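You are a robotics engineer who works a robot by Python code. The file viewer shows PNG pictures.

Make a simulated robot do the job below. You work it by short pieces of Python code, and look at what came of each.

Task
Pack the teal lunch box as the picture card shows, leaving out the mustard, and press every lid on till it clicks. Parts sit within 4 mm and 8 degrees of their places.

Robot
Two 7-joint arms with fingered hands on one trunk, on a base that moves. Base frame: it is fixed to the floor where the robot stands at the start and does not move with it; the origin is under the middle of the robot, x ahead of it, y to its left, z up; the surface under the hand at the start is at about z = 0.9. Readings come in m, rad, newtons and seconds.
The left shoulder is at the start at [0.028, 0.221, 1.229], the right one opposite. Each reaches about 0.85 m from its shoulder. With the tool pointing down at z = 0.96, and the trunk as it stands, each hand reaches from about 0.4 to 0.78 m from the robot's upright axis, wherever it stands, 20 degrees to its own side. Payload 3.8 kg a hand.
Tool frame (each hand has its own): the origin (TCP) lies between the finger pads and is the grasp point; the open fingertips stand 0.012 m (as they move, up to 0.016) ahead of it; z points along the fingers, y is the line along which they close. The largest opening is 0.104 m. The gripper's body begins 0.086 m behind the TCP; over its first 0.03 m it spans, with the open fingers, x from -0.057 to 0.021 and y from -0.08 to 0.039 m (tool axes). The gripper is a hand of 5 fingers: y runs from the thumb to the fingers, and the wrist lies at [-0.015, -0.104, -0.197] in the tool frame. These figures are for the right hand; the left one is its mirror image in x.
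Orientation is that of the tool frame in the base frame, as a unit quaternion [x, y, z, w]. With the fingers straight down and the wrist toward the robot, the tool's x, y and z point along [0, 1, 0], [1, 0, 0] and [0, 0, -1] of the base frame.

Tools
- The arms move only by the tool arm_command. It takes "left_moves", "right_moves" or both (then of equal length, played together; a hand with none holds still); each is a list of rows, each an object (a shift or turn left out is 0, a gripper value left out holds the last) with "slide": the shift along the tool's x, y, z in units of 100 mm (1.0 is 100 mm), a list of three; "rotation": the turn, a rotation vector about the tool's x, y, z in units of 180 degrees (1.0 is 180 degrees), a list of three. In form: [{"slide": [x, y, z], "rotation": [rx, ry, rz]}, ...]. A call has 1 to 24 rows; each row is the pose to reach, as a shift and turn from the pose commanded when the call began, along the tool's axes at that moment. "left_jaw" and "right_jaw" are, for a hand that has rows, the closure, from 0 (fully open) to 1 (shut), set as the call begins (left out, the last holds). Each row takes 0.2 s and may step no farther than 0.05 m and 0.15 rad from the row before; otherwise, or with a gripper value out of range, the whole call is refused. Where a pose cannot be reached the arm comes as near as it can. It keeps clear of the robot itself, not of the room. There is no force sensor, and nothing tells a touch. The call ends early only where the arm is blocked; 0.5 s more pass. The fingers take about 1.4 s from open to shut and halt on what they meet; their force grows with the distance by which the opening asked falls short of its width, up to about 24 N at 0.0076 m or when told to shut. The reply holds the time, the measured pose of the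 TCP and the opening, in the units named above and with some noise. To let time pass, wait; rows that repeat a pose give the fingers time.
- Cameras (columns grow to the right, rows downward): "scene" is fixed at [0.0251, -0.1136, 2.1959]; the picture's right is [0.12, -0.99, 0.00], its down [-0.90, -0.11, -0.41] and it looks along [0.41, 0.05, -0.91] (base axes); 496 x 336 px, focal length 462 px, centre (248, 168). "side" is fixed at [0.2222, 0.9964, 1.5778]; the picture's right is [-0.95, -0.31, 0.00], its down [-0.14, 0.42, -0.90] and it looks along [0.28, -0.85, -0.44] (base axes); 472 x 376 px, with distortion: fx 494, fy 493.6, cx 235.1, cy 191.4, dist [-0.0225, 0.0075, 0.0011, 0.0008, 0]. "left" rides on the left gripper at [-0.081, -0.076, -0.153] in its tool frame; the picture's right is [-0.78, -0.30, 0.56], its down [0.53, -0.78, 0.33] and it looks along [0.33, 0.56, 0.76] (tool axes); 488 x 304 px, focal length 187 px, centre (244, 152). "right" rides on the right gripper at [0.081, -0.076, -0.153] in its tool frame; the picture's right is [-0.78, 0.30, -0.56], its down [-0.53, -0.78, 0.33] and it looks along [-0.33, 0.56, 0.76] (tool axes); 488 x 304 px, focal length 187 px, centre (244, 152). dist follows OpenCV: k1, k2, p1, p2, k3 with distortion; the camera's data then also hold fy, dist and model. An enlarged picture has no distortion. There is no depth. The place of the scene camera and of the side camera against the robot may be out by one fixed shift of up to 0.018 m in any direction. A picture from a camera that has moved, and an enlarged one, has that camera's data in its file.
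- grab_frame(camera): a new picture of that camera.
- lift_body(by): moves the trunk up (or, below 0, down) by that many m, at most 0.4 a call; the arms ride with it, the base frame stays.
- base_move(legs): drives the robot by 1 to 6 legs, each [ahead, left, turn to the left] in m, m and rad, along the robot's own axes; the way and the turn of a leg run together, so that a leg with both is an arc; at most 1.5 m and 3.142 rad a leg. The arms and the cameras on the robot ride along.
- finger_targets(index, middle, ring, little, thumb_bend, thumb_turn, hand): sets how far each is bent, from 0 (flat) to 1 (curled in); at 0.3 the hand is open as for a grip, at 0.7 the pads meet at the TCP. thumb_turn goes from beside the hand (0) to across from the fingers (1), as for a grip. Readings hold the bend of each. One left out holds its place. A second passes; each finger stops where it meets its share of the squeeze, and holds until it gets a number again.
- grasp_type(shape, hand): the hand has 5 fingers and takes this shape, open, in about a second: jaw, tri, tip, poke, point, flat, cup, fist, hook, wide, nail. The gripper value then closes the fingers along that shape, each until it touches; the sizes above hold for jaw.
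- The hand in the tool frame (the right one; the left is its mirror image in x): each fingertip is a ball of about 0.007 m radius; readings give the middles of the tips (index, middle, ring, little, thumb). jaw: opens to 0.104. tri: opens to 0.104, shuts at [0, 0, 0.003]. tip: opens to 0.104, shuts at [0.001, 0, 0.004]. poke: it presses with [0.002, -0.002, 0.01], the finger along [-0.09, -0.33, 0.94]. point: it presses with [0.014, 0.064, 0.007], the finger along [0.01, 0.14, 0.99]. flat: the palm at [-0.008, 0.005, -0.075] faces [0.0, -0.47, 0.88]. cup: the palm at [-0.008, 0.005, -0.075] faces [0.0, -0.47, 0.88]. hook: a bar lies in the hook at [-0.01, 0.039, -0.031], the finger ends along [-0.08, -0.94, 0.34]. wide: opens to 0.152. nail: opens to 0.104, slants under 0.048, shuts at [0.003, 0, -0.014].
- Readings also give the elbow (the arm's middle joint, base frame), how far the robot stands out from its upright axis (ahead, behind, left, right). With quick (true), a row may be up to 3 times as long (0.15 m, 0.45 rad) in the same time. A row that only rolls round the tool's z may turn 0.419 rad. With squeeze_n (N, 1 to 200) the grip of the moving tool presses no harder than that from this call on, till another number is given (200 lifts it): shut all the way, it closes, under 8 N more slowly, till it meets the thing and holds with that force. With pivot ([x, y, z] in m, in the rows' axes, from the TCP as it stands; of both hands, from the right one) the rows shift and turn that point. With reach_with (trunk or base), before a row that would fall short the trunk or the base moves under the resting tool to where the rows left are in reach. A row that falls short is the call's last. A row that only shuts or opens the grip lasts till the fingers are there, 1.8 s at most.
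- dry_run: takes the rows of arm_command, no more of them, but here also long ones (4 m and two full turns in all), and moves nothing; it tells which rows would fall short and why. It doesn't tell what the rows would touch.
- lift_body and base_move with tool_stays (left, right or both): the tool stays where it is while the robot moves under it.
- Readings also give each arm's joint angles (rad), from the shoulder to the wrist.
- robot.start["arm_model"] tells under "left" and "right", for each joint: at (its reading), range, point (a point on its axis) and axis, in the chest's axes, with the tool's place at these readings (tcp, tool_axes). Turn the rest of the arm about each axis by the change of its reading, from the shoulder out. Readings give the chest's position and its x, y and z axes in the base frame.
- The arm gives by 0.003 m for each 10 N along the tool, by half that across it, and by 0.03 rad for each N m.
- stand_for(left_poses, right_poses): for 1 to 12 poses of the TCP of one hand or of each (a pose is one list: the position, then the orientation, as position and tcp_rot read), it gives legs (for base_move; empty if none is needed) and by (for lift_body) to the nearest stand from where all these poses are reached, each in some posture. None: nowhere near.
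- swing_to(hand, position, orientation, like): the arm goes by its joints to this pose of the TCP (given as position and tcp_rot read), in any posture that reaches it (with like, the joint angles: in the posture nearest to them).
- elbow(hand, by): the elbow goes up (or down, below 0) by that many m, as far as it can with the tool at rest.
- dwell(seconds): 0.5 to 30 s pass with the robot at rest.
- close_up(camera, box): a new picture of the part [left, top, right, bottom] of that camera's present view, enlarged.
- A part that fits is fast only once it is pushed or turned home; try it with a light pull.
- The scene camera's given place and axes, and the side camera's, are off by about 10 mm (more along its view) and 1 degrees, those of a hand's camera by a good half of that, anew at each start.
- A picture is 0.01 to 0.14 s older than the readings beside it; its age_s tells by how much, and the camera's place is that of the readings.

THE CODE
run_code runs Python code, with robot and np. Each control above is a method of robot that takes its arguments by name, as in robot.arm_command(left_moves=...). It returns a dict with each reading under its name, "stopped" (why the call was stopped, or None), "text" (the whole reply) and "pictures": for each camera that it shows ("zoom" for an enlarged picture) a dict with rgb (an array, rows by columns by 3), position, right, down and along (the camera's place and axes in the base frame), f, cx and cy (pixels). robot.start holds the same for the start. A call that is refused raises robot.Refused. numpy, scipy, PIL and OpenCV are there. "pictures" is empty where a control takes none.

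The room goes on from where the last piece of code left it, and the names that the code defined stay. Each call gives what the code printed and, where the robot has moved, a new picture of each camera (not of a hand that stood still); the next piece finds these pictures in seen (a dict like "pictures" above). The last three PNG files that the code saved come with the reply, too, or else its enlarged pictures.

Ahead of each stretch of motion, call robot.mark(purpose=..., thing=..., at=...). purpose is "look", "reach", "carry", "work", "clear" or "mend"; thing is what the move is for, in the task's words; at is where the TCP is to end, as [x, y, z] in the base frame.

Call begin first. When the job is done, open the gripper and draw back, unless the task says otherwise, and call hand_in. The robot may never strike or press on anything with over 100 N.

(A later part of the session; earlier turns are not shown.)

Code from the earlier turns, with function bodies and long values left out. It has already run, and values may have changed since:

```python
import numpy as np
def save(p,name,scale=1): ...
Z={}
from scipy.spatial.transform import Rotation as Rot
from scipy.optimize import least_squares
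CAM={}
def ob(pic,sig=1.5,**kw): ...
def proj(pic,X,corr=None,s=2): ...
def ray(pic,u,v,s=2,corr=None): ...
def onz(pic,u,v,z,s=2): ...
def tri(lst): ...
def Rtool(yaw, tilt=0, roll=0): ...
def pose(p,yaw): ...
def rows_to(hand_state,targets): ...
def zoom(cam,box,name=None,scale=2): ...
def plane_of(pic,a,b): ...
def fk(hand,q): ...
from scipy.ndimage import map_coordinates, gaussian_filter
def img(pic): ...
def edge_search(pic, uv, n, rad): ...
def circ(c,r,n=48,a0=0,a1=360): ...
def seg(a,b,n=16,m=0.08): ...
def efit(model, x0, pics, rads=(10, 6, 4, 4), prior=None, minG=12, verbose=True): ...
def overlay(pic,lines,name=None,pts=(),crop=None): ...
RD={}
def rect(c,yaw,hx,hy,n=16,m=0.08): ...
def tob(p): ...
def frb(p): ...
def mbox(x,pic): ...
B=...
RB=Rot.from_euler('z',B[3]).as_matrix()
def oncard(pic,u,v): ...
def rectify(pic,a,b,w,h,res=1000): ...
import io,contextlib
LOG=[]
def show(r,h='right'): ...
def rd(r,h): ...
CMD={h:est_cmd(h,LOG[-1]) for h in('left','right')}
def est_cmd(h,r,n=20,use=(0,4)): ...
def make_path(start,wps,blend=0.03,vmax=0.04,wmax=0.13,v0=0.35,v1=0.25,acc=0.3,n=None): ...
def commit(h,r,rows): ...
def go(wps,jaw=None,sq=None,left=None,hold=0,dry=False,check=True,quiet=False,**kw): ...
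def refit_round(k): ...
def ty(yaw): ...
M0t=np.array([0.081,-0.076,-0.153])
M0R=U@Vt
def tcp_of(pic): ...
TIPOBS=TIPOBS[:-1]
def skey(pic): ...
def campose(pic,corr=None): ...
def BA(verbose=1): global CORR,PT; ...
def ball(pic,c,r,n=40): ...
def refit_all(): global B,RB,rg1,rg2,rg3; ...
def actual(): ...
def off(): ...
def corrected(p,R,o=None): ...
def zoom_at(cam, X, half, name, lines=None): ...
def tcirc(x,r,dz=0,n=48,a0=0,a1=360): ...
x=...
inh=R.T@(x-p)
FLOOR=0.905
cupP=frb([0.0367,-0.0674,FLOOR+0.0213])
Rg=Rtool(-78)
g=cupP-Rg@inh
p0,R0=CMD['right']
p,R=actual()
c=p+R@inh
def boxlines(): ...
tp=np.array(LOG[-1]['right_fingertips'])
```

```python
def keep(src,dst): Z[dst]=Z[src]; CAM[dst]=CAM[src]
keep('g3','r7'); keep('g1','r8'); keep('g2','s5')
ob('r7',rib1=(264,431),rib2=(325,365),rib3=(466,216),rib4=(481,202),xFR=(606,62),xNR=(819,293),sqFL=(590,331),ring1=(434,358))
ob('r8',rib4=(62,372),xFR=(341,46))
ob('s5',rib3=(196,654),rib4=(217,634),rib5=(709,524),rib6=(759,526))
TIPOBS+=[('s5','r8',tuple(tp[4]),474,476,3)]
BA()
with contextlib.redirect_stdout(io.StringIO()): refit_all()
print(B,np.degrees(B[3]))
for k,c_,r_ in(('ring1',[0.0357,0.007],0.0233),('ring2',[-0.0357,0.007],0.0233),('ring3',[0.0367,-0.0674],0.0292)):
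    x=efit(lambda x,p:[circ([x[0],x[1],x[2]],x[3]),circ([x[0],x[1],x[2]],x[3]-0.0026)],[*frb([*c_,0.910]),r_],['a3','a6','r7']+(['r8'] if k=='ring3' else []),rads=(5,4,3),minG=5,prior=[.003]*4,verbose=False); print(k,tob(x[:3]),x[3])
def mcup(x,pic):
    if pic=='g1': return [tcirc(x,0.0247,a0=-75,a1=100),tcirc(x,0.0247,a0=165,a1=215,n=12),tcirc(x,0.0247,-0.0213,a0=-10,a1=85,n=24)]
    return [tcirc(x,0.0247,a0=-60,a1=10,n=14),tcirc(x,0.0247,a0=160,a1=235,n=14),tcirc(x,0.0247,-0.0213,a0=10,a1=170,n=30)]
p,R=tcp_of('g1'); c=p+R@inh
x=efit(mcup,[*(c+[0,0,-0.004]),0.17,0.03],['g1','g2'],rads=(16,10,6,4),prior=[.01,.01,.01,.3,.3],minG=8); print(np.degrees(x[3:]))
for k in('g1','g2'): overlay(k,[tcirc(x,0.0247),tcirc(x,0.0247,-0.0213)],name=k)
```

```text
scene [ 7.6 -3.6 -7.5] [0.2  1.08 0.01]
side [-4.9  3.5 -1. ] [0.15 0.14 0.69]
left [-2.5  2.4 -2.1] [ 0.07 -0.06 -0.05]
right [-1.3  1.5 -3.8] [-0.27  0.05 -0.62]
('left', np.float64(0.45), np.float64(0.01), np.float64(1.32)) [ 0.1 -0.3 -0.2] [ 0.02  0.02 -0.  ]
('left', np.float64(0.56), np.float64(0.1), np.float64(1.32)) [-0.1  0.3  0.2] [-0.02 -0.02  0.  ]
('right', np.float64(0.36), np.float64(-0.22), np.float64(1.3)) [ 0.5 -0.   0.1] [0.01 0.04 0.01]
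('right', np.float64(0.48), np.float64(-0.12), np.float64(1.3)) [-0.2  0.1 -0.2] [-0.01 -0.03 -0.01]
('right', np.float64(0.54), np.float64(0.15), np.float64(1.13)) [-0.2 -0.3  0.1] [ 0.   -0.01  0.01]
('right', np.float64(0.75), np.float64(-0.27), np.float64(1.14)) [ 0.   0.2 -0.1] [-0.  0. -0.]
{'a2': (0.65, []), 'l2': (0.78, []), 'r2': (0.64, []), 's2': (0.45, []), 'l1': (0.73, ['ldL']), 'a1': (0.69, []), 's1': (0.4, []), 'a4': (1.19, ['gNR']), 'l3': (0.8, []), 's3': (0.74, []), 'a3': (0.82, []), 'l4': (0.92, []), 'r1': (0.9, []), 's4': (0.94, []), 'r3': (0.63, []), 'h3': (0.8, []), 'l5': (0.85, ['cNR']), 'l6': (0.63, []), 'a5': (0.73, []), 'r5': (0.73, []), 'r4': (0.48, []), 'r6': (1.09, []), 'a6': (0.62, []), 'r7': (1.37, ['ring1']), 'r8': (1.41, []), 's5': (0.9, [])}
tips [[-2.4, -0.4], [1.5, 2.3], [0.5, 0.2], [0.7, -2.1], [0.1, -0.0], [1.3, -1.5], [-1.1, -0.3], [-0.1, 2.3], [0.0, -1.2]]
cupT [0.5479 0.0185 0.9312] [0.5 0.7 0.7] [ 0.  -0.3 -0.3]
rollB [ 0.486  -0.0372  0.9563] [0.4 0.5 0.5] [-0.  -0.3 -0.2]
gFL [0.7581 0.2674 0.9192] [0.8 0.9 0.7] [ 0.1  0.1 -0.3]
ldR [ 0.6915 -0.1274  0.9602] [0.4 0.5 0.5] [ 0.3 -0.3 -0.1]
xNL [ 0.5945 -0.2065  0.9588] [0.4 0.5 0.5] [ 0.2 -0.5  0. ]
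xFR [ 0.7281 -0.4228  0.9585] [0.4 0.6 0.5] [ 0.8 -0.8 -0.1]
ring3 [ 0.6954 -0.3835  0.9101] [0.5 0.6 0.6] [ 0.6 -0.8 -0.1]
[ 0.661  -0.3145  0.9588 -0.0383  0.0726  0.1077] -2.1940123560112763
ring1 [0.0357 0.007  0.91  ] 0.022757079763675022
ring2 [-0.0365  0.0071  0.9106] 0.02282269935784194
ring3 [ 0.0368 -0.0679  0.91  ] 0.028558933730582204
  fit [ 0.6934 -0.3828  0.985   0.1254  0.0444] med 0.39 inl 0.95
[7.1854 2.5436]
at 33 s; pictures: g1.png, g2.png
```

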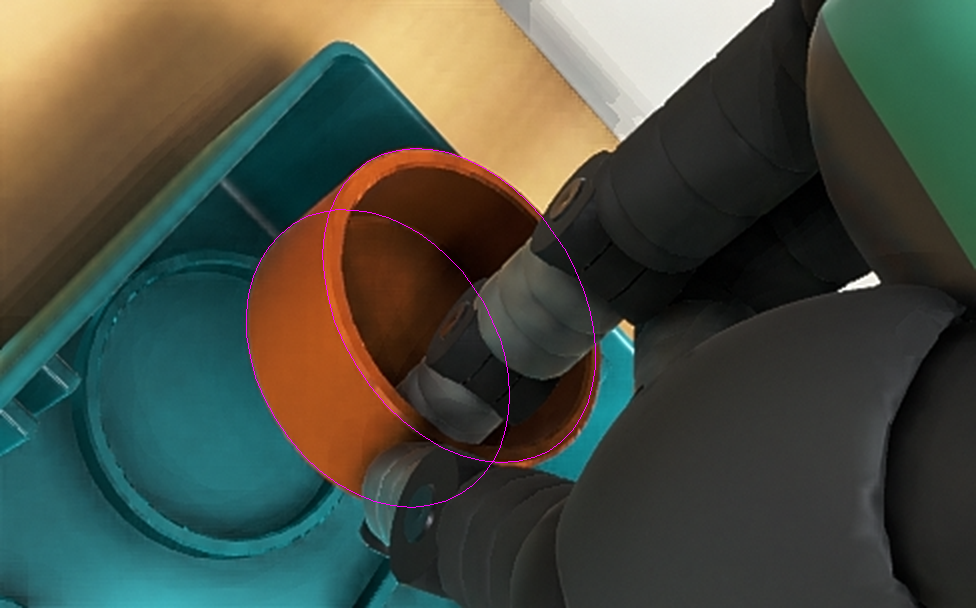

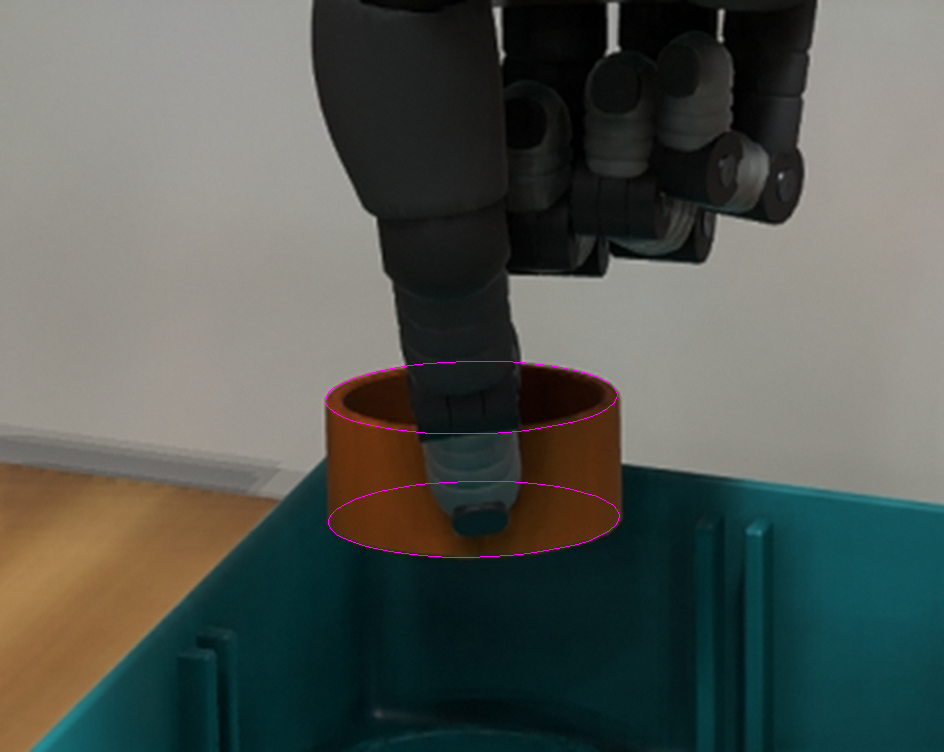

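```python
def moved(c,Ro,c2,Ro2=np.eye(3)):
    T=Ro2@Ro.T; p,R=CMD['right']; return np.array(c2)+T@(p-np.array(c)),T@R
def tilt(x): return Rot.from_rotvec([x[3],x[4],0]).as_matrix()
cupP=frb([0.0367,-0.0677,FLOOR+0.0213])
g,Rg=moved(x[:3],tilt(x),cupP+[0,0,0.010])
robot.mark(purpose='carry',thing='muffin cup',at=(g-[0,0,0.01]).tolist())
r=go([(g+[0,0,0.03],Rg),(g,Rg)],vmax=0.02,blend=0.015)
zoom_at('right',cupP+[0,0,0.01],0.07,'g1'); zoom_at('side',cupP+[0,0,0.01],0.08,'g2')
def mcup(x,pic):
    if pic=='g1': return [tcirc(x,0.0247,a0=-75,a1=100),tcirc(x,0.0247,a0=165,a1=215,n=12),tcirc(x,0.0247,-0.0213,a0=-10,a1=85,n=24)]
    return [tcirc(x,0.0247,a0=-60,a1=50,n=24),tcirc(x,0.0247,a0=130,a1=235,n=24),tcirc(x,0.0247,-0.0213,a0=10,a1=170,n=30)]
x=efit(mcup,[*(cupP+[0,0,0.01]),0,0],['g1','g2'],rads=(12,8,6,4),prior=[.01,.01,.01,.3,.3],minG=8); print(np.degrees(x[3:]),'bottom err',(x[:3]-tilt(x)@[0,0,0.0213]-cupP+[0,0,0.0213])*1000)
for k in('g1','g2'): overlay(k,[tcirc(x,0.0247),tcirc(x,0.0247,-0.0213),circ([*cupP[:2],0.910],0.0262)],name=k)
```

```text
t 34.1 n 5 stop None cmd [ 0.6891 -0.3615  0.9338] err [-0.5  0.6 -0.4] rot [-0.17  0.05  0.08] w 0.0001 idx [0.0026 0.0046 0.0041] th [-0.0001 -0.006   0.0016] elbow [0.3492, -0.3319, 1.2294] chest z 1.2309
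  fit [ 0.6963 -0.3826  0.9364  0.0607  0.0006] med 0.77 inl 0.74
[3.4778 0.0325] bottom err [ 1.2888  2.227  10.1255]
at 34 s; pictures: scene, right, side, g1.png, g2.png
```

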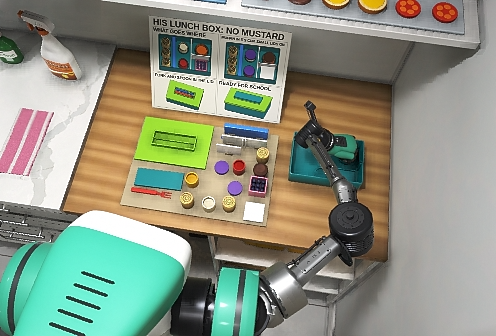

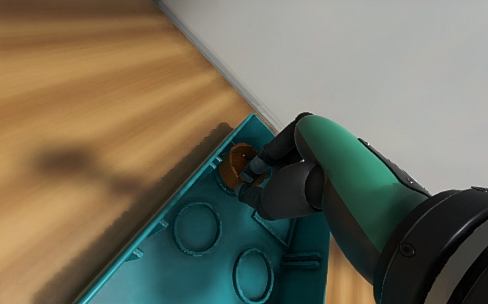

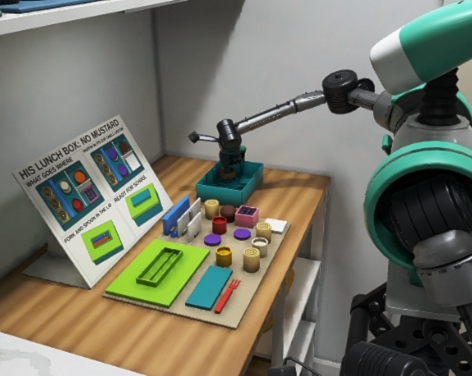

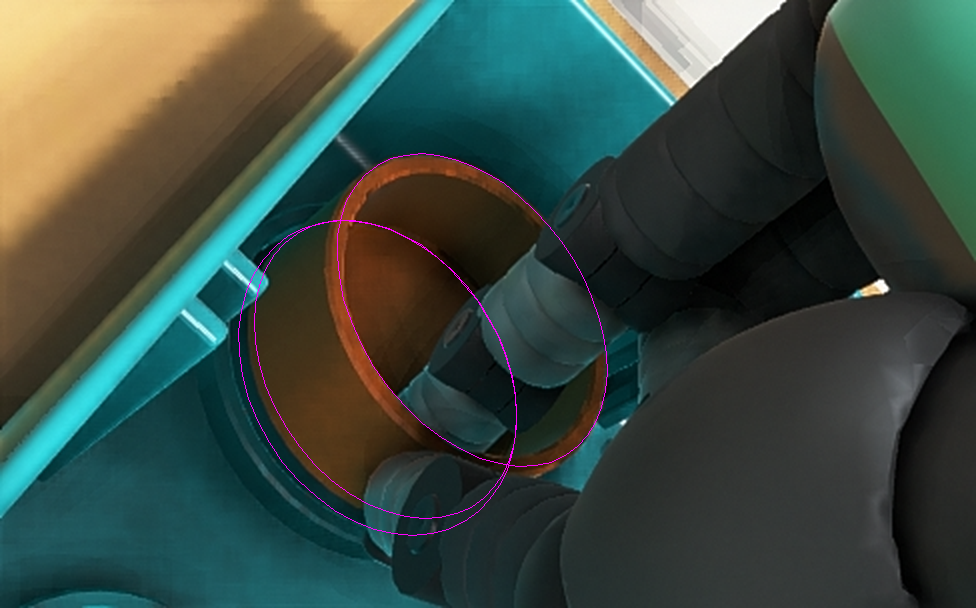

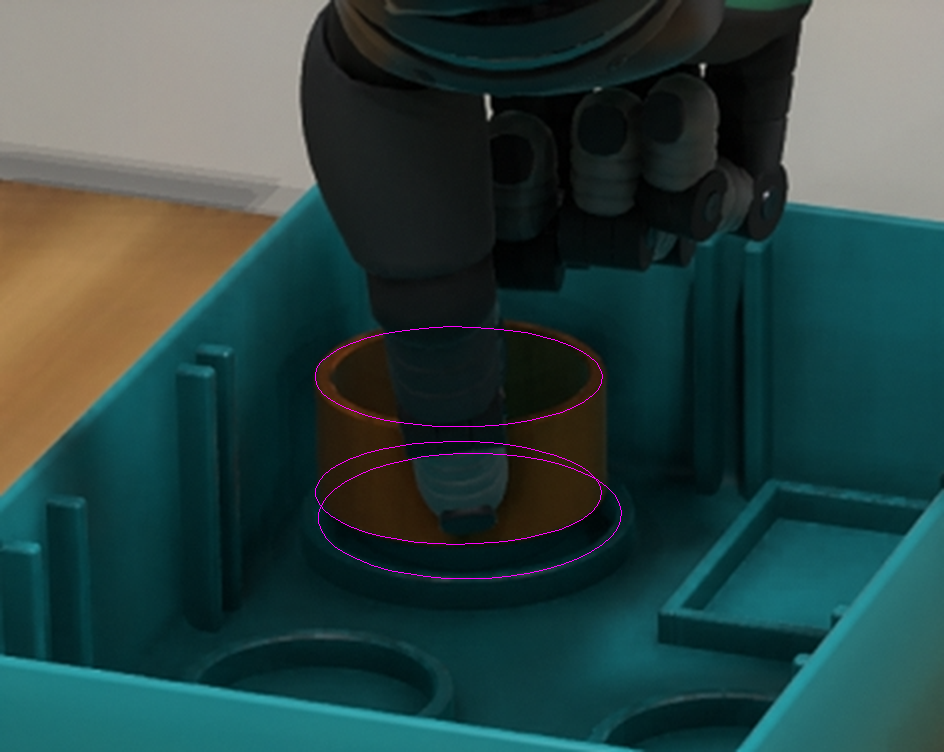

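```python
p8,R8=tcp_of('r8'); x8=np.array([0.6934,-0.3828,0.985,0.1254,0.0444]); ch=R8.T@(x8[:3]-p8); Rh=R8.T@tilt(x8)
p,R=tcp_of('g1'); c=p+R@ch; Ro=R@Rh; print((c-cupP)*1000,np.degrees(np.cross([0,0,1],Ro[:,2])))
def level(Ro):
    a=np.cross(Ro[:,2],[0,0,1]); return Rot.from_rotvec(a/np.linalg.norm(a)*np.arcsin(np.linalg.norm(a))).as_matrix()@Ro
g,Rg=moved(c,Ro,cupP+[-0.0004,0,0.0],level(Ro))
r=go([(g+[0,0,0.006],Rg),(g,Rg)],vmax=0.008,blend=0.002)
robot.mark(purpose='clear',thing='muffin cup',at=(g+[0,0,0.06]).tolist())
r=go([],hold=2,jaw=0.84)
zoom_at('right',cupP,0.07,'g1'); zoom_at('side',cupP,0.08,'g2');
```

```text
[1.7119 1.583  8.7909] [-0.1385  0.0195  0.    ]
t 35.3 n 4 stop None cmd [ 0.687 -0.363  0.925] err [ 0.5 -0.7 -0.2] rot [-0.3   0.07  0.08] w 0.0001 idx [0.0026 0.0046 0.0041] th [ 0.0008 -0.0074  0.0019] elbow [0.3485, -0.334, 1.2253] chest z 1.2309
t 37.1 n 2 stop None cmd [ 0.687 -0.363  0.925] err [ 0.1 -0.9 -0.6] rot [-0.3   0.06 -0.04] w 0.0194 idx [0.0015 0.0162 0.0038] th [ 0.     -0.0155  0.0029] elbow [0.3485, -0.334, 1.2253] chest z 1.2309
at 37 s; pictures: scene, right, side, g1.png, g2.png
```

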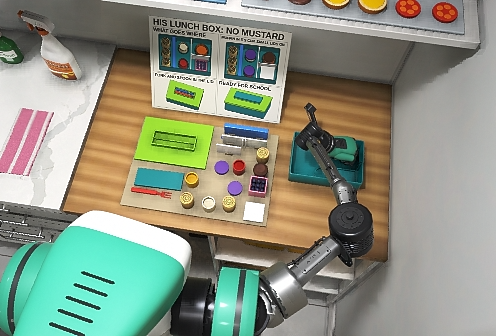

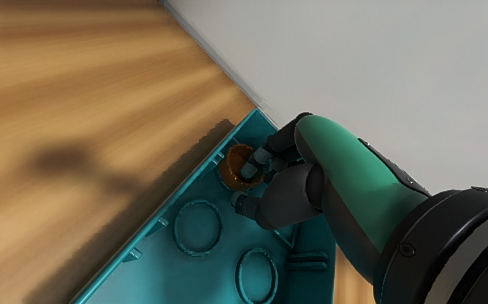

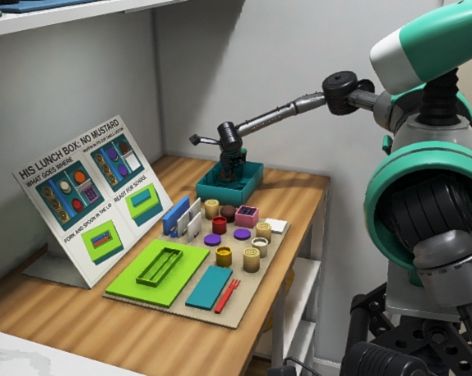

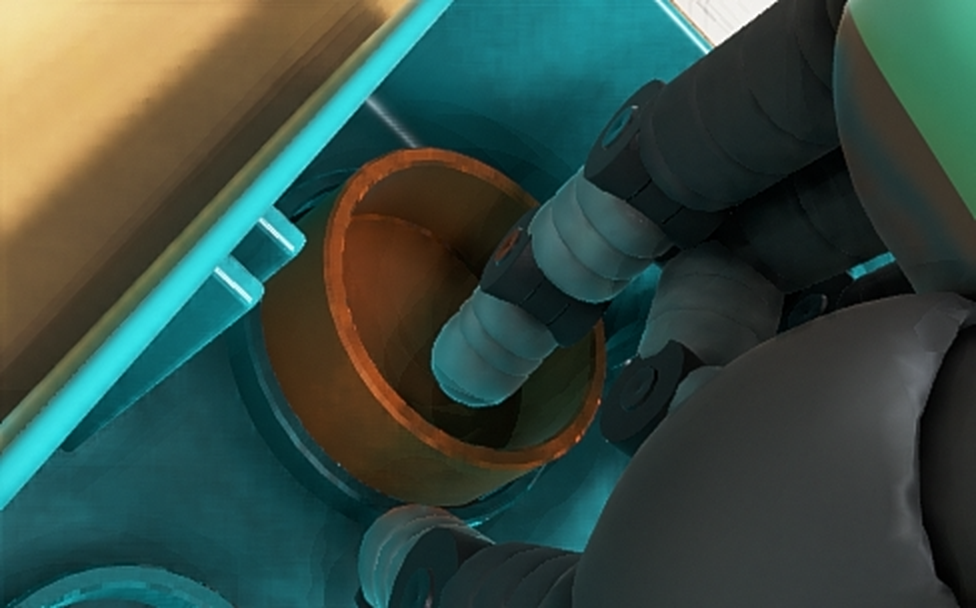

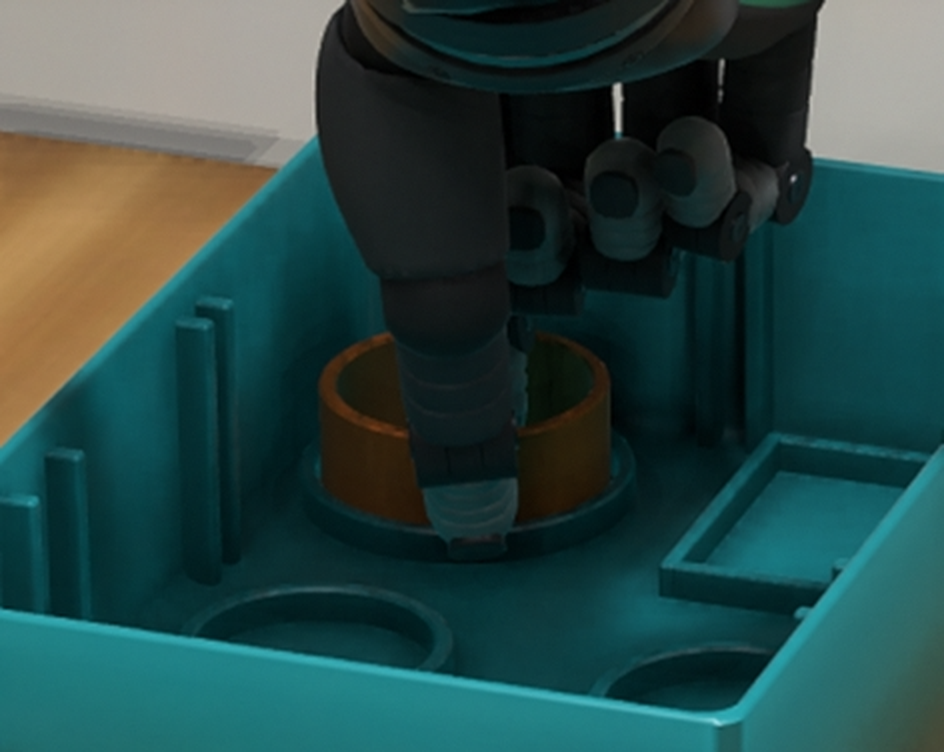

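```python
def on_tool_x(pic,stn,u,v,x):
    p,R=tcp_of(stn); t,d=ray(pic,u,v); t=R.T@(t-p); d=R.T@d; return ((t+d*(x-t[0])/d[0])*1000).round(1)
print('open:',{n:on_tool_x('h2','r3',*uv) .tolist() for n,uv in dict(iMCP=(262,228,0.009),iPIP=(190,428,0.011),iDIP=(159,528,0.008),itip=(158,585,0),inail=(121,582,0),tMCP=(612,390,0.004),tIP=(657,548,0.009),ttip=(688,632,0),tnail=(736,635,0),mPIP=(277,445,-0.002),mDIP=(408,452,-0.001),mlow=(277,477,-0.005),mlow2=(410,481,-0.005)).items()})
p,R=tcp_of('r4')
for n,l in dict(iDIP=[('r4',612,228),('h4',358,305)],iPIP=[('r4',678,160),('h4',335,212)],tIP=[('r4',543,461),('h4',466,380)]).items(): print('c=.75',n,(R.T@(tri(l)-p)*1000).round(1))
p,R=tcp_of('g1')
print('c=.84',on_tool_x('g1','g1',511,245,0.009),on_tool_x('g1','g1',621,127,0.012),on_tool_x('g1','g1',638,386,-0.001))
print(LOG[-1]['right_fingertips'],LOG[-1]['right_bend'])
def mrect(x,pic): return rect(x[:3],x[3],x[4],x[5])
tub=efit(mrect,[*np.mean([PT[k] for k in('bFL','bFR','bNL','bNR')],0),-0.045,0.0245,0.0245],['a2','l1','r2','s2','r3'],rads=(6,4,3),prior=[.01,.01,.01,.1,.01,.01]); print(np.degrees(tub[3]))
wl=efit(mrect,[*np.mean([PT[k] for k in('wFL','wFR','wNL','wNR')],0),-0.04,0.0278,0.0278],['a2','l2','r2','r3'],rads=(6,4,3),prior=[.01,.01,.01,.1,.01,.01]); print(np.degrees(wl[3]))
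print('berry centre',tri([('a2',763,238),('l1',686,438),('r3',434,369),('s2',467,197)]))
zoom_at('side',tub[:3],0.06,'g3');
```

```text
open: {'iMCP': [9.0, 30.7, -80.2], 'iPIP': [11.0, 46.0, -37.0], 'iDIP': [8.0, 54.0, -13.6], 'itip': [0.0, 56.9, 1.9], 'inail': [0.0, 65.3, 2.0], 'tMCP': [4.0, -42.7, -50.4], 'tIP': [9.0, -54.1, -19.2], 'ttip': [0.0, -59.1, 1.5], 'tnail': [0.0, -69.4, 1.2], 'mPIP': [-2.0, 30.9, -30.7], 'mDIP': [-1.0, 2.0, -31.9], 'mlow': [-5.0, 31.8, -22.7], 'mlow2': [-5.0, 2.6, -24.3]}
c=.75 iDIP [  8.9  28.1 -10. ]
c=.75 iPIP [ 12.3  33.9 -35.2]
c=.75 tIP [  9.8 -31.1 -18.7]
c=.84 [  9.   25.4 -11.1] [ 12.   33.1 -34.7] [ -1.    2.1 -34.5]
[[0.0015, 0.0162, 0.0038], [-0.0093, -0.0045, -0.0476], [-0.0252, -0.0059, -0.0559], [-0.0358, -0.0071, -0.0624], [0.0, -0.0155, 0.0029]] [0.63, 0.94, 0.96, 0.97, 0.62, 1.0]
  fit [ 0.5522 -0.1157  0.947  -0.0436  0.0249  0.0249] med 0.26 inl 1.0
-2.499273165786573
  fit [ 0.476  -0.1123  0.9188 -0.042   0.0283  0.0283] med 0.19 inl 1.0
-2.4086300765784996
berry centre [ 0.5516 -0.1151  0.9388]
at 37 s; pictures: g3.png
```

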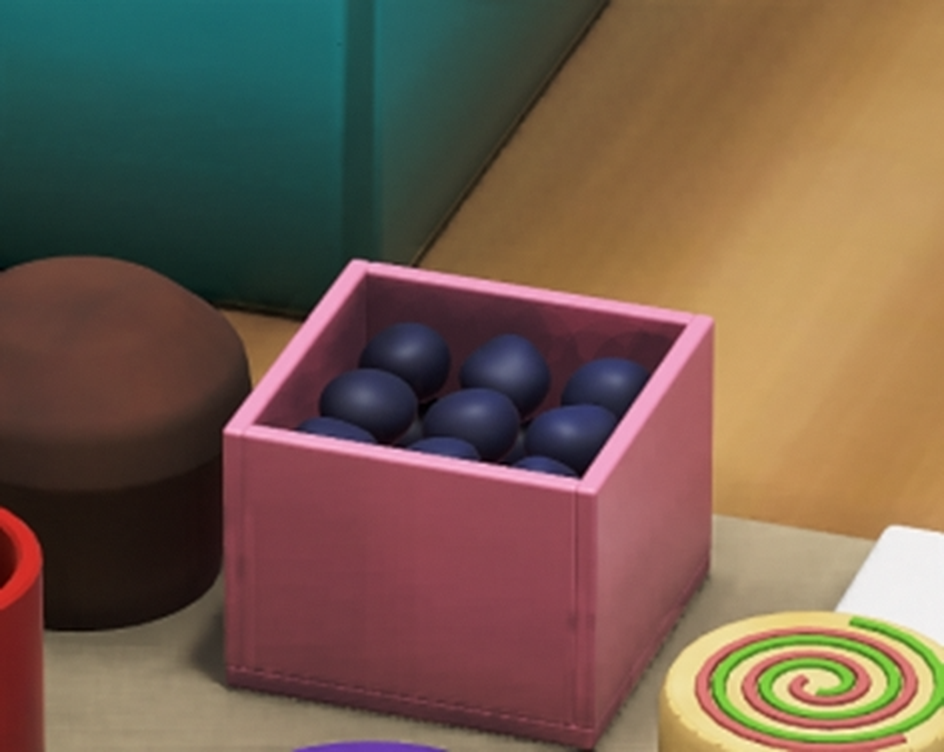

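```python
p0,R0=CMD['right']; yT=np.degrees(tub[3])-90
g=np.array([tub[0],tub[1],tub[2]-0.0015]); 
go([(p0+[0,0,0.06],R0),(p0+[-0.03,0.05,0.08],Rtool(-82)),(g+[0,0,0.06],Rtool(yT)),(g,Rtool(yT))],dry=True)
robot.mark(purpose='clear',thing='muffin cup',at=(p0+[-0.02,0.035,0.075]).tolist())
r=go([(p0+[0,0,0.06],R0),(p0+[-0.02,0.035,0.075],Rtool(-82))],v1=0.6)
robot.mark(purpose='reach',thing='berry tub',at=g.tolist())
r=go([(g+[0.005,-0.02,0.06],Rtool(yT)),(g+[0,0,0.025],Rtool(yT))],jaw=0.43,v0=0.6)
zoom_at('right',tub[:3],0.07,'g1'); zoom_at('side',tub[:3],0.08,'g2')
p,R=tcp_of('g1'); tp=np.array(r['right_fingertips']); print(off())
for k in('g1','g2'): overlay(k,[ball(k,p+R@tp[0],0.0065),ball(k,p+R@tp[4],0.0077)]+rect(tub[:3],tub[3],tub[4],tub[5],m=0),name=k)
```

```text
13 rows: every row is in reach

t 38.8 n 5 stop None cmd [ 0.667 -0.328  1.   ] err [ 0.4  0.2 -0.3] rot [0.23 0.02 0.15] w 0.0194 idx [0.0015 0.0162 0.0038] th [ 0.     -0.0155  0.0029] elbow [0.3336, -0.3437, 1.2528] chest z 1.2312
t 41.2 n 9 stop None cmd [ 0.5522 -0.1157  0.9705] err [-1.2 -0.7  0.1] rot [ 0.11 -0.12 -0.14] w 0.0577 idx [0.0004 0.0357 0.0037] th [-0.0009 -0.0377  0.0036] elbow [0.3875, -0.2816, 1.281] chest z 1.2343
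(array([-0.0019,  0.0022, -0.0003]), array([[ 1.    , -0.0007, -0.    ],
       [ 0.0007,  1.    , -0.0041],
       [ 0.    ,  0.0041,  1.    ]]))
at 41 s; pictures: scene, right, side, g1.png, g2.png
```

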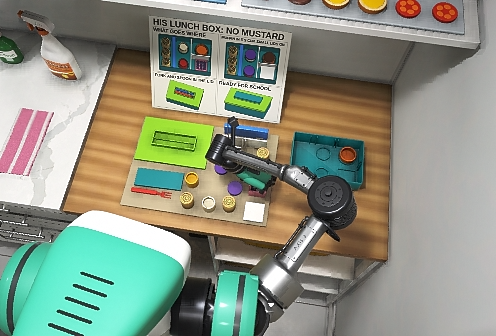

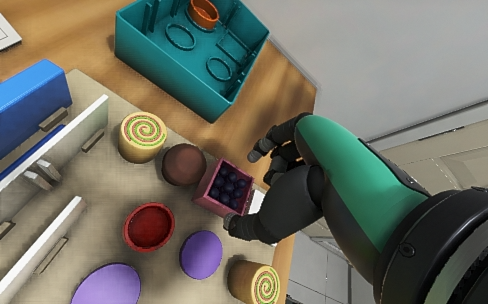

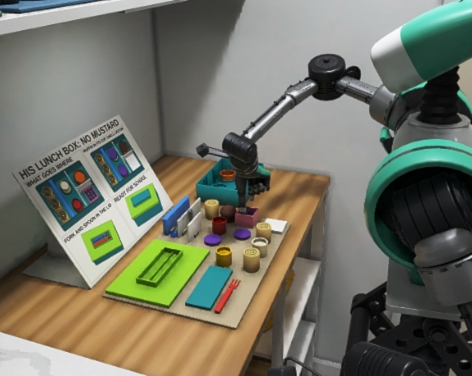

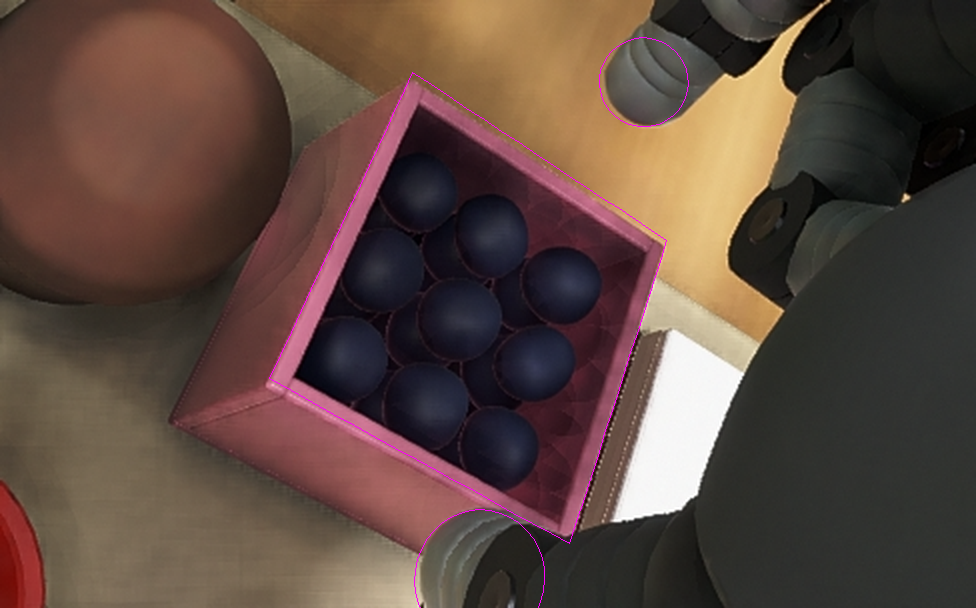

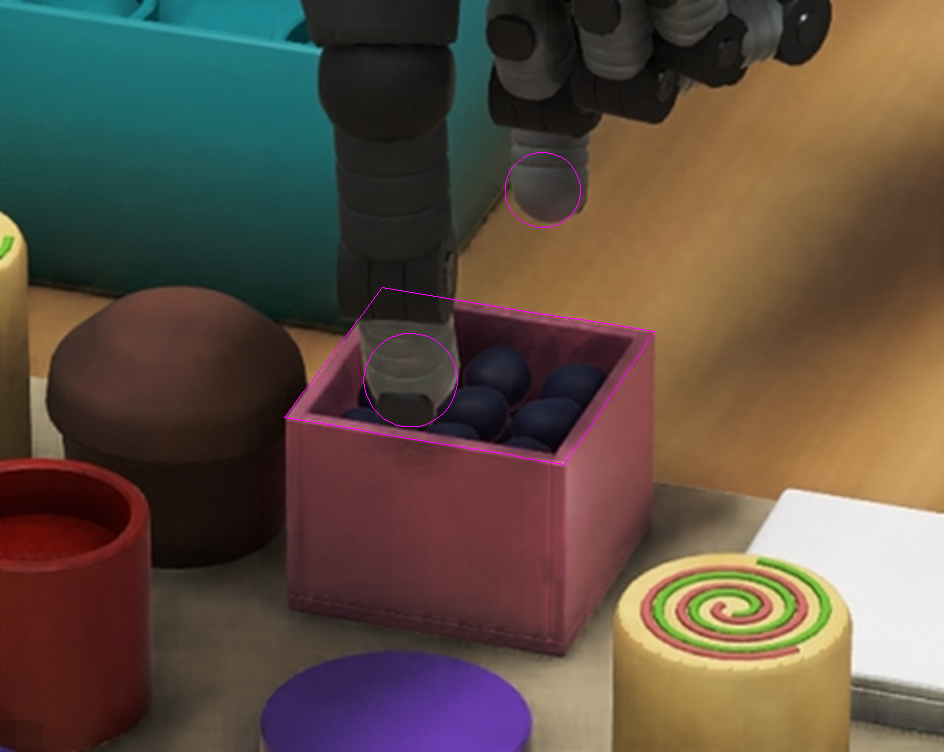

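```python
def tcp_of(pic,adj=True):
    p=Z[pic] if isinstance(pic,str) else pic
    Rc=np.array([p['right'],p['down'],p['along']]).T; U,_,Vt=np.linalg.svd(Rc); Rc=U@Vt; t=np.array(p['position'])
    if adj and '_adj' in p: t=t+Rc@p['_adj'][:3]; Rc=Rc@Rot.from_rotvec(p['_adj'][3:]).as_matrix()
    R=Rc@M0R.T; return t-R@M0t,R
g=np.array([tub[0]+0.002,tub[1]-0.0017,0.9458])
robot.mark(purpose='reach',thing='berry tub',at=g.tolist())
r=go([(g,Rtool(yT))],vmax=0.015)
r=go([],hold=1,jaw=1.0,sq=10)
zoom_at('right',tub[:3],0.07,'g1'); zoom_at('side',tub[:3],0.08,'g2')
p,R=tcp_of('g1'); tp=np.array(r['right_fingertips']); print(off()[0])
for k in('g1','g2'): overlay(k,[ball(k,p+R@tp[0],0.0065),ball(k,p+R@tp[4],0.0077)]+rect(tub[:3],tub[3],tub[4],tub[5],m=0),name=k)
```

```text
t 42.2 n 4 stop None cmd [ 0.5542 -0.1174  0.9458] err [-0.1 -0.2 -1.8] rot [ 0.11 -0.   -0.14] w 0.0577 idx [0.0004 0.0357 0.0037] th [-0.0009 -0.0377  0.0036] elbow [0.3931, -0.2786, 1.2654] chest z 1.2342
t 43.6 n 1 stop None cmd [ 0.5542 -0.1174  0.9458] err [-0.  -0.4 -1.6] rot [ 0.11 -0.12 -0.14] w 0.0442 idx [0.0006 0.0284 0.0039] th [ 0.0004 -0.0317  0.0033] elbow [0.3911, -0.2755, 1.2668] chest z 1.2343
[-0.0003  0.0024 -0.0015]
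at 44 s; pictures: scene, right, side, g1.png, g2.png
```

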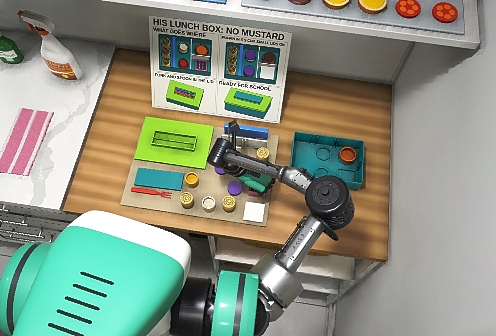

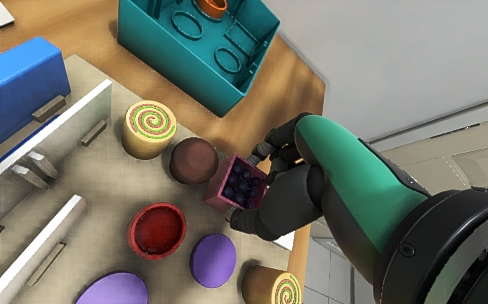

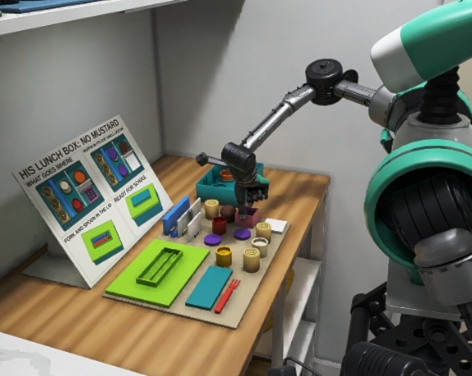

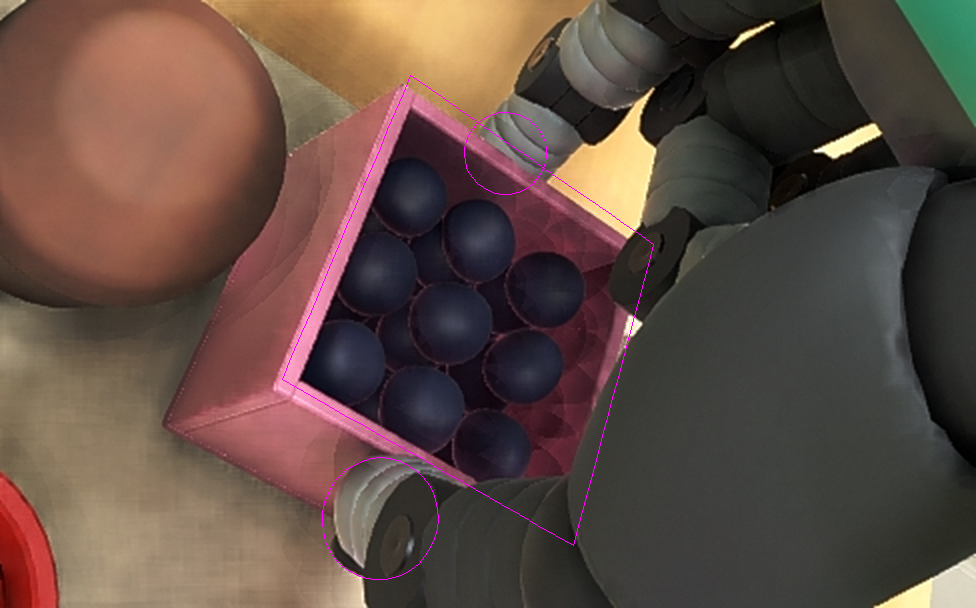

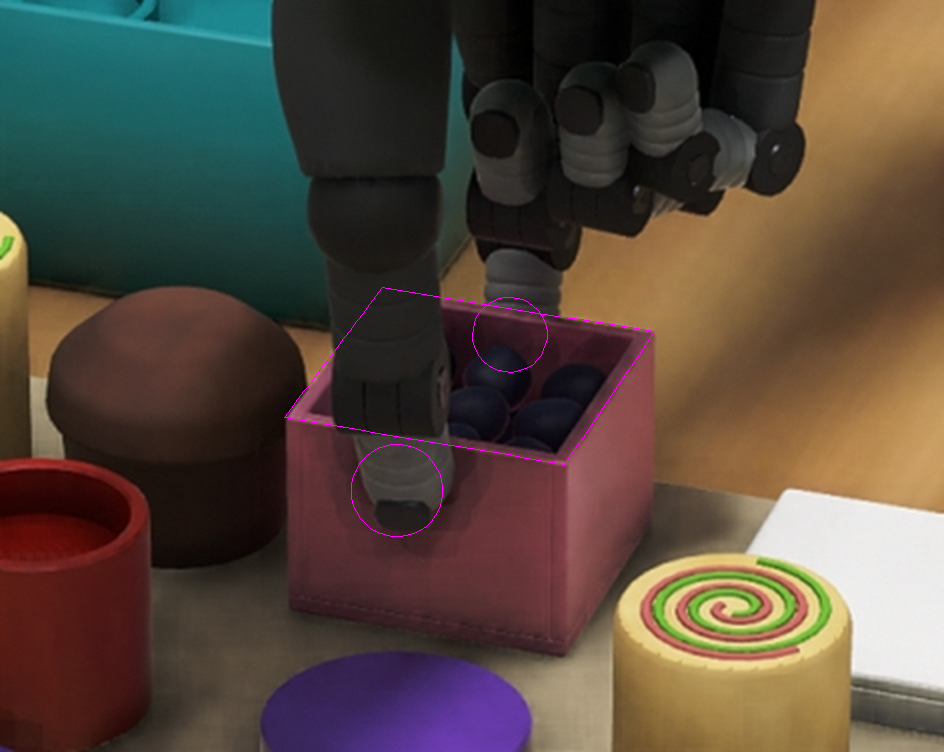

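```python
def hand_caps(tp=None):
    tp=np.array(LOG[-1]['right_fingertips']) if tp is None else tp
    yi=tp[0][1]; yt=tp[4][1]
    iP=np.array([0.003,np.interp(yi,[0.005,0.0199,0.058],[0.030,0.0339,0.0465]),-0.036]); iD=np.array([0.001,np.interp(yi,[0.005,0.0199,0.031,0.058],[0.018,0.0281,0.0363,0.0545]),-0.011])
    tI=np.array([0.001,np.interp(yt,[-0.0598,-0.0222,-0.006],[-0.0545,-0.0311,-0.021]),-0.019]); tM=np.array([0.003,np.interp(yt,[-0.0598,-0.006],[-0.043,-0.028]),-0.05])
    C=[([0.005,0.031,-0.08],iP,0.0105),(iP,iD,0.009),(iD,tp[0],0.008),([0.008,-0.025,-0.095],tM,0.018),(tM,tI,0.0105),(tI,tp[4],0.0095)]
    for k,x in((1,-0.009),(2,-0.025),(3,-0.04)):
        if tp[k][2]<-0.03: C+=[([x,0.03,-0.08],[x,0.03,-0.032],0.01),([x,0.03,-0.032],[x,0.002,-0.033],0.01),([x,0.002,-0.033],tp[k],0.01)]
        else:
            P=np.array([x,np.interp(tp[k][1],[0.005,0.06],[0.036,0.058]),-0.036]); D=(P+tp[k])/2+[0,0.005,0.004]; C+=[([x,0.031,-0.08],P,0.01),(P,D,0.009),(D,tp[k],0.008)]
    for x in(0.002,-0.02,-0.04): C.append(([x,0.022,-0.088],[x,-0.05,-0.135],0.02))
    C.append(([-0.015,-0.06,-0.145],[-0.015,-0.104,-0.197],0.045))
    return [(np.array(a,float),np.array(b,float),r) for a,b,r in C]
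OCC=[]
def set_occ(p,R,extra=()):
    OCC[:]=[(p+R@a,p+R@b,r) for a,b,r in hand_caps()]+list(extra)
def visible(pic,X,occ=None):
    t,_,_=campose(pic); v=np.ones(len(X),bool); d=X-t; L=np.linalg.norm(d,axis=1); d=d/L[:,None]
    for a,b,r in (OCC if occ is None else occ):
        for s in np.linspace(0,1,max(2,int(np.linalg.norm(b-a)/r*2)+1)):
            q=a+s*(b-a)-t; al=d@q; v&=~((al<L+0.3*r)&(q@q-al*al<r*r))
    return v
def tangents(L): return np.vstack([np.gradient(l,axis=0) for l in L])
def match(pic,X,Tg,rad,minG,gate=None):
    uv=proj(pic,X); tg=proj(pic,X+Tg*0.01)-uv; tg/=np.linalg.norm(tg,axis=1,keepdims=True)+1e-12; N=np.stack([-tg[:,1],tg[:,0]],-1)
    if gate is None: o,g=edge_search(pic,uv,N,rad)
    else:
        k=pic+'#'+gate.__name__; 
        if k not in Z or Z[k].get('_src') is not Z[pic]:
            m=gate(np.asarray(Z[pic]['rgb'],float)); Z[k]={'rgb':np.dstack([m]*3),'_src':Z[pic]}; _keepalive.append(Z[k])
        o,g=edge_search(k,uv,N,rad)
    return uv+o[:,None]*N,N,(g>minG)*1.0
_keepalive=[]
def img(pic):
    p=Z[pic]
    if '_img' not in p: p['_img']=gaussian_filter(np.asarray(p['rgb'],float),(0.7,0.7,0))
    return p['_img']
def pxmm(pic,X):
    t,R,p=campose(pic); return 2*p['f']/((np.mean(X,0)-t)@R[:,2])/1000
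def pose_fit(lines,c,Ro,pics,sig=(0.004,0.004,0.004,0.1,0.1,0.1),rads=(3,2,1.2,0.8),minG=7,gate=None,tag=''):
    # lines(cam position in the object's frame) -> polylines in the object's frame ; rads in mm
    x=np.zeros(6); c=np.array(c,float)
    def W(x,P): return P@(Rot.from_rotvec(x[3:]).as_matrix()@Ro).T+c+x[:3]
    for rad in rads:
        T={}
        for pic in pics:
            Rn=Rot.from_rotvec(x[3:]).as_matrix()@Ro; L=lines(Rn.T@(campose(pic)[0]-c-x[:3])); P=np.vstack(L); X=W(x,P); k=pxmm(pic,X)
            U,N,w=match(pic,X,tangents(L)@Rn.T,max(3.5,rad*k),minG,gate); T[pic]=(P,U,N,w*visible(pic,X)/max(1.0,0.25*k))
        def res(x): return np.concatenate([((proj(p,W(x,P))-U)*N).sum(1)*w for p,(P,U,N,w) in T.items()]+[x/np.array(sig)])
        s=least_squares(res,x,x_scale=[.001]*3+[.02]*3,loss='cauchy',f_scale=1.0); x=s.x
    r=res(x)[:-6]; r=r[r!=0]; Rn=Rot.from_rotvec(x[3:]).as_matrix()@Ro
    print(f' fit {tag} c {c+x[:3]} d {(x[:3]*1000).round(1)} tilt {np.degrees(np.cross([0,0,1],Rn[:,2]))[:2].round(1)} yaw {np.degrees(np.arctan2(Rn[1,0],Rn[0,0])):.1f} n {len(r)} inl {(np.abs(r)<1.5).mean():.2f}')
    return c+x[:3],Rn
def cuboid(hx,hy,h,wall=None):
    # origin at the top centre
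    def f(cam):
        L=rect([0,0,0],0,hx,hy,n=20,m=0.1); bot=rect([0,0,-h],0,hx,hy,n=20,m=0.1); vis=[cam[0]>hx,cam[1]<-hy,cam[0]<-hx,cam[1]>hy]
        L+=[b for b,v in zip(bot,vis) if v]
        if wall: L+=rect([0,0,0],0,hx-wall,hy-wall,n=12,m=0.1)
        if h>0.015:
            for i,(sx,sy) in enumerate(((1,1),(1,-1),(-1,-1),(-1,1))):
                if vis[i]!=vis[i-1]: L.append(seg([sx*hx,sy*hy,0],[sx*hx,sy*hy,-h],14,0.1))
        return L
    return f
def cyl(r,h,rin=None,top=None,bottom=True):
    def f(cam):
        az=np.degrees(np.arctan2(cam[1],cam[0])); da=np.degrees(np.arccos(min(1,r/np.hypot(*cam[:2])))); L=[circ([0,0,0],top or r,60)]
        if rin: L.append(circ([0,0,0],rin,40))
        if bottom: L.append(circ([0,0,-h],r,30,az-da,az+da))
        if h>0.015:
            for a in np.radians([az-da,az+da]): L.append(seg([r*np.cos(a),r*np.sin(a),0],[r*np.cos(a),r*np.sin(a),-h],16,0.12))
        return L
    return f
def draw(pic,lines,c,Ro): return [l@Ro.T+c for l in lines(Ro.T@(campose(pic)[0]-c))]
def rim_lines(cam):
    # in the box frame, origin at the rim's centre; edges that stand against another surface
    o=rect([0,0,-0.0004],0,B[4],B[5],n=40,m=0.06); i=rect([0,0,-0.0004],0,B[4]-0.0028,B[5]-0.0028,n=40,m=0.06)
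    out=[cam[0]>B[4],cam[1]<-B[5],cam[0]<-B[4],cam[1]>B[5]]
    return [i[k] if out[k] else o[k] for k in range(4)]
RINGS={1:([0.0357,0.007],0.0231),2:([-0.0357,0.007],0.0231),3:([0.0367,-0.0677],0.029)}
FREE={1,2}
def in_box_visible(cam,X):
    d=cam-X; s=(0-X[:,2])/d[:,2]; q=X+s[:,None]*d; return (np.abs(q[:,0])<B[4]-0.003)&(np.abs(q[:,1])<B[5]-0.003)
def register(pics,extra=(),use_rings=True):
    for k in pics: Z[k].pop('_adj',None)
    pic=pics[0]; x=np.zeros(6); c=B[:3]
    for rad in(3,2,1.2,0.8):
        Z[pic]['_adj']=x; cam=RB.T@(campose(pic)[0]-c); L=rim_lines(cam); ok=[np.ones(len(l),bool) for l in L]
        if use_rings:
            for k in FREE:
                for rr in(RINGS[k][1],RINGS[k][1]-0.0027): l=circ([*RINGS[k][0],0.9101-B[2]],rr,24); L.append(l); ok.append(in_box_visible(cam,l))
        X=np.vstack(L)@RB.T+c; set_occ(*tcp_of(pic),extra); k=pxmm(pic,X)
        U,N,w=match(pic,X,tangents(L)@RB.T,max(3.5,rad*k),6); w=w*np.concatenate(ok)*visible(pic,X)
        def res(x):
            Z[pic]['_adj']=x; return np.concatenate([((proj(pic,X)-U)*N).sum(1)*w*0.5,x/np.array([.0015]*3+[.002]*3)])
        x=least_squares(res,x,x_scale=0.001,loss='cauchy',f_scale=0.7).x
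    for k in pics: Z[k]['_adj']=x
    r=res(x)[:-6]; r=r[r!=0]; p,R=tcp_of(pic); set_occ(p,R)
    print(f' reg adj {(campose(pic)[1]@x[:3]*1000).round(1)} {np.degrees(x[3:]).round(2)} n {len(r)} inl {(np.abs(r)<0.75).mean():.2f} tcp-cmd {((p-CMD["right"][0])*1000).round(1)}')
    return p,R
def shots(c,half=0.06,scene=False):
    zoom_at('right',c,half,'g1'); zoom_at('side',c,0.08,'g2')
    if scene: zoom_at('scene',c,0.12,'g4')
    uv=proj('_r',np.vstack(rect(B[:3],B[3],B[4],B[5],n=8,m=0)),s=1); lo=np.clip(uv.min(0)-5,0,[488,304]); hi=np.clip(uv.max(0)+5,0,[488,304])
    zoom('right',[int(lo[0]),int(lo[1]),int(hi[0]),int(hi[1])],'g3')
TUB=cuboid(0.0249,0.0249,0.0368,0.0028)
set_occ(p,R); c,Ro=pose_fit(TUB,tub[:3],Rot.from_euler('z',tub[3]).as_matrix(),['g1'],tag='tub'); inh=(R.T@(c-p),R.T@Ro); print(inh[0])
tubP=frb([-0.0367,-0.0677,FLOOR+0.0368])
Rg=Rtool(np.degrees(B[3])-90); g=tubP-Rg@inh[0]
robot.mark(purpose='carry',thing='berry tub',at=g.tolist())
p0,R0=CMD['right']
r=go([(p0+[0,0,0.065],R0),(g+[0,0.02,0.07],Rg),(g+[0,0.004,0.06],Rg)],blend=0.03,v0=0.2,acc=0.2,vmax=0.035)
p,R=actual(); c=p+R@inh[0]; shots(c)
p,R=register(['g3','g1'],extra=[(c,c-[0,0,0.02],0.036)])
c,Ro=pose_fit(TUB,p+R@inh[0],R@inh[1],['g1','g2'],tag='tub'); inh=(R.T@(c-p),R.T@Ro); print(inh[0])
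overlay('g3',boxlines(),name='g3')
for k in('g1','g2'): overlay(k,draw(k,TUB,c,Ro),name=k)
```

```text
fit tub c [ 0.5526 -0.1148  0.9454] d [ 0.4  0.9 -1.6] tilt [-0.1 -0.1] yaw -2.3 n 107 inl 0.97
[-0.0014 -0.0001 -0.0011]
t 47.6 n 14 stop None cmd [ 0.623  -0.3769  1.0007] err [-0.1  1.8 -1.4] rot [-0.11  0.12  0.13] w 0.0439 idx [0.0006 0.0284 0.0039] th [ 0.0004 -0.0317  0.0033] elbow [0.306, -0.3635, 1.2708] chest z 1.2319
 reg adj [-3.3 -1.2  3.1] [-0.   -0.35  0.57] n 158 inl 0.87 tcp-cmd [-1.8  3.   1.7]
 fit tub c [ 0.62   -0.3736  1.0037] d [0.2 0.1 0.2] tilt [ 0.4 -0.2] yaw -2.3 n 189 inl 0.97
[-0.0012 -0.0002 -0.0013]
at 48 s; pictures: scene, right, side, g3.png, g1.png, g2.png
```

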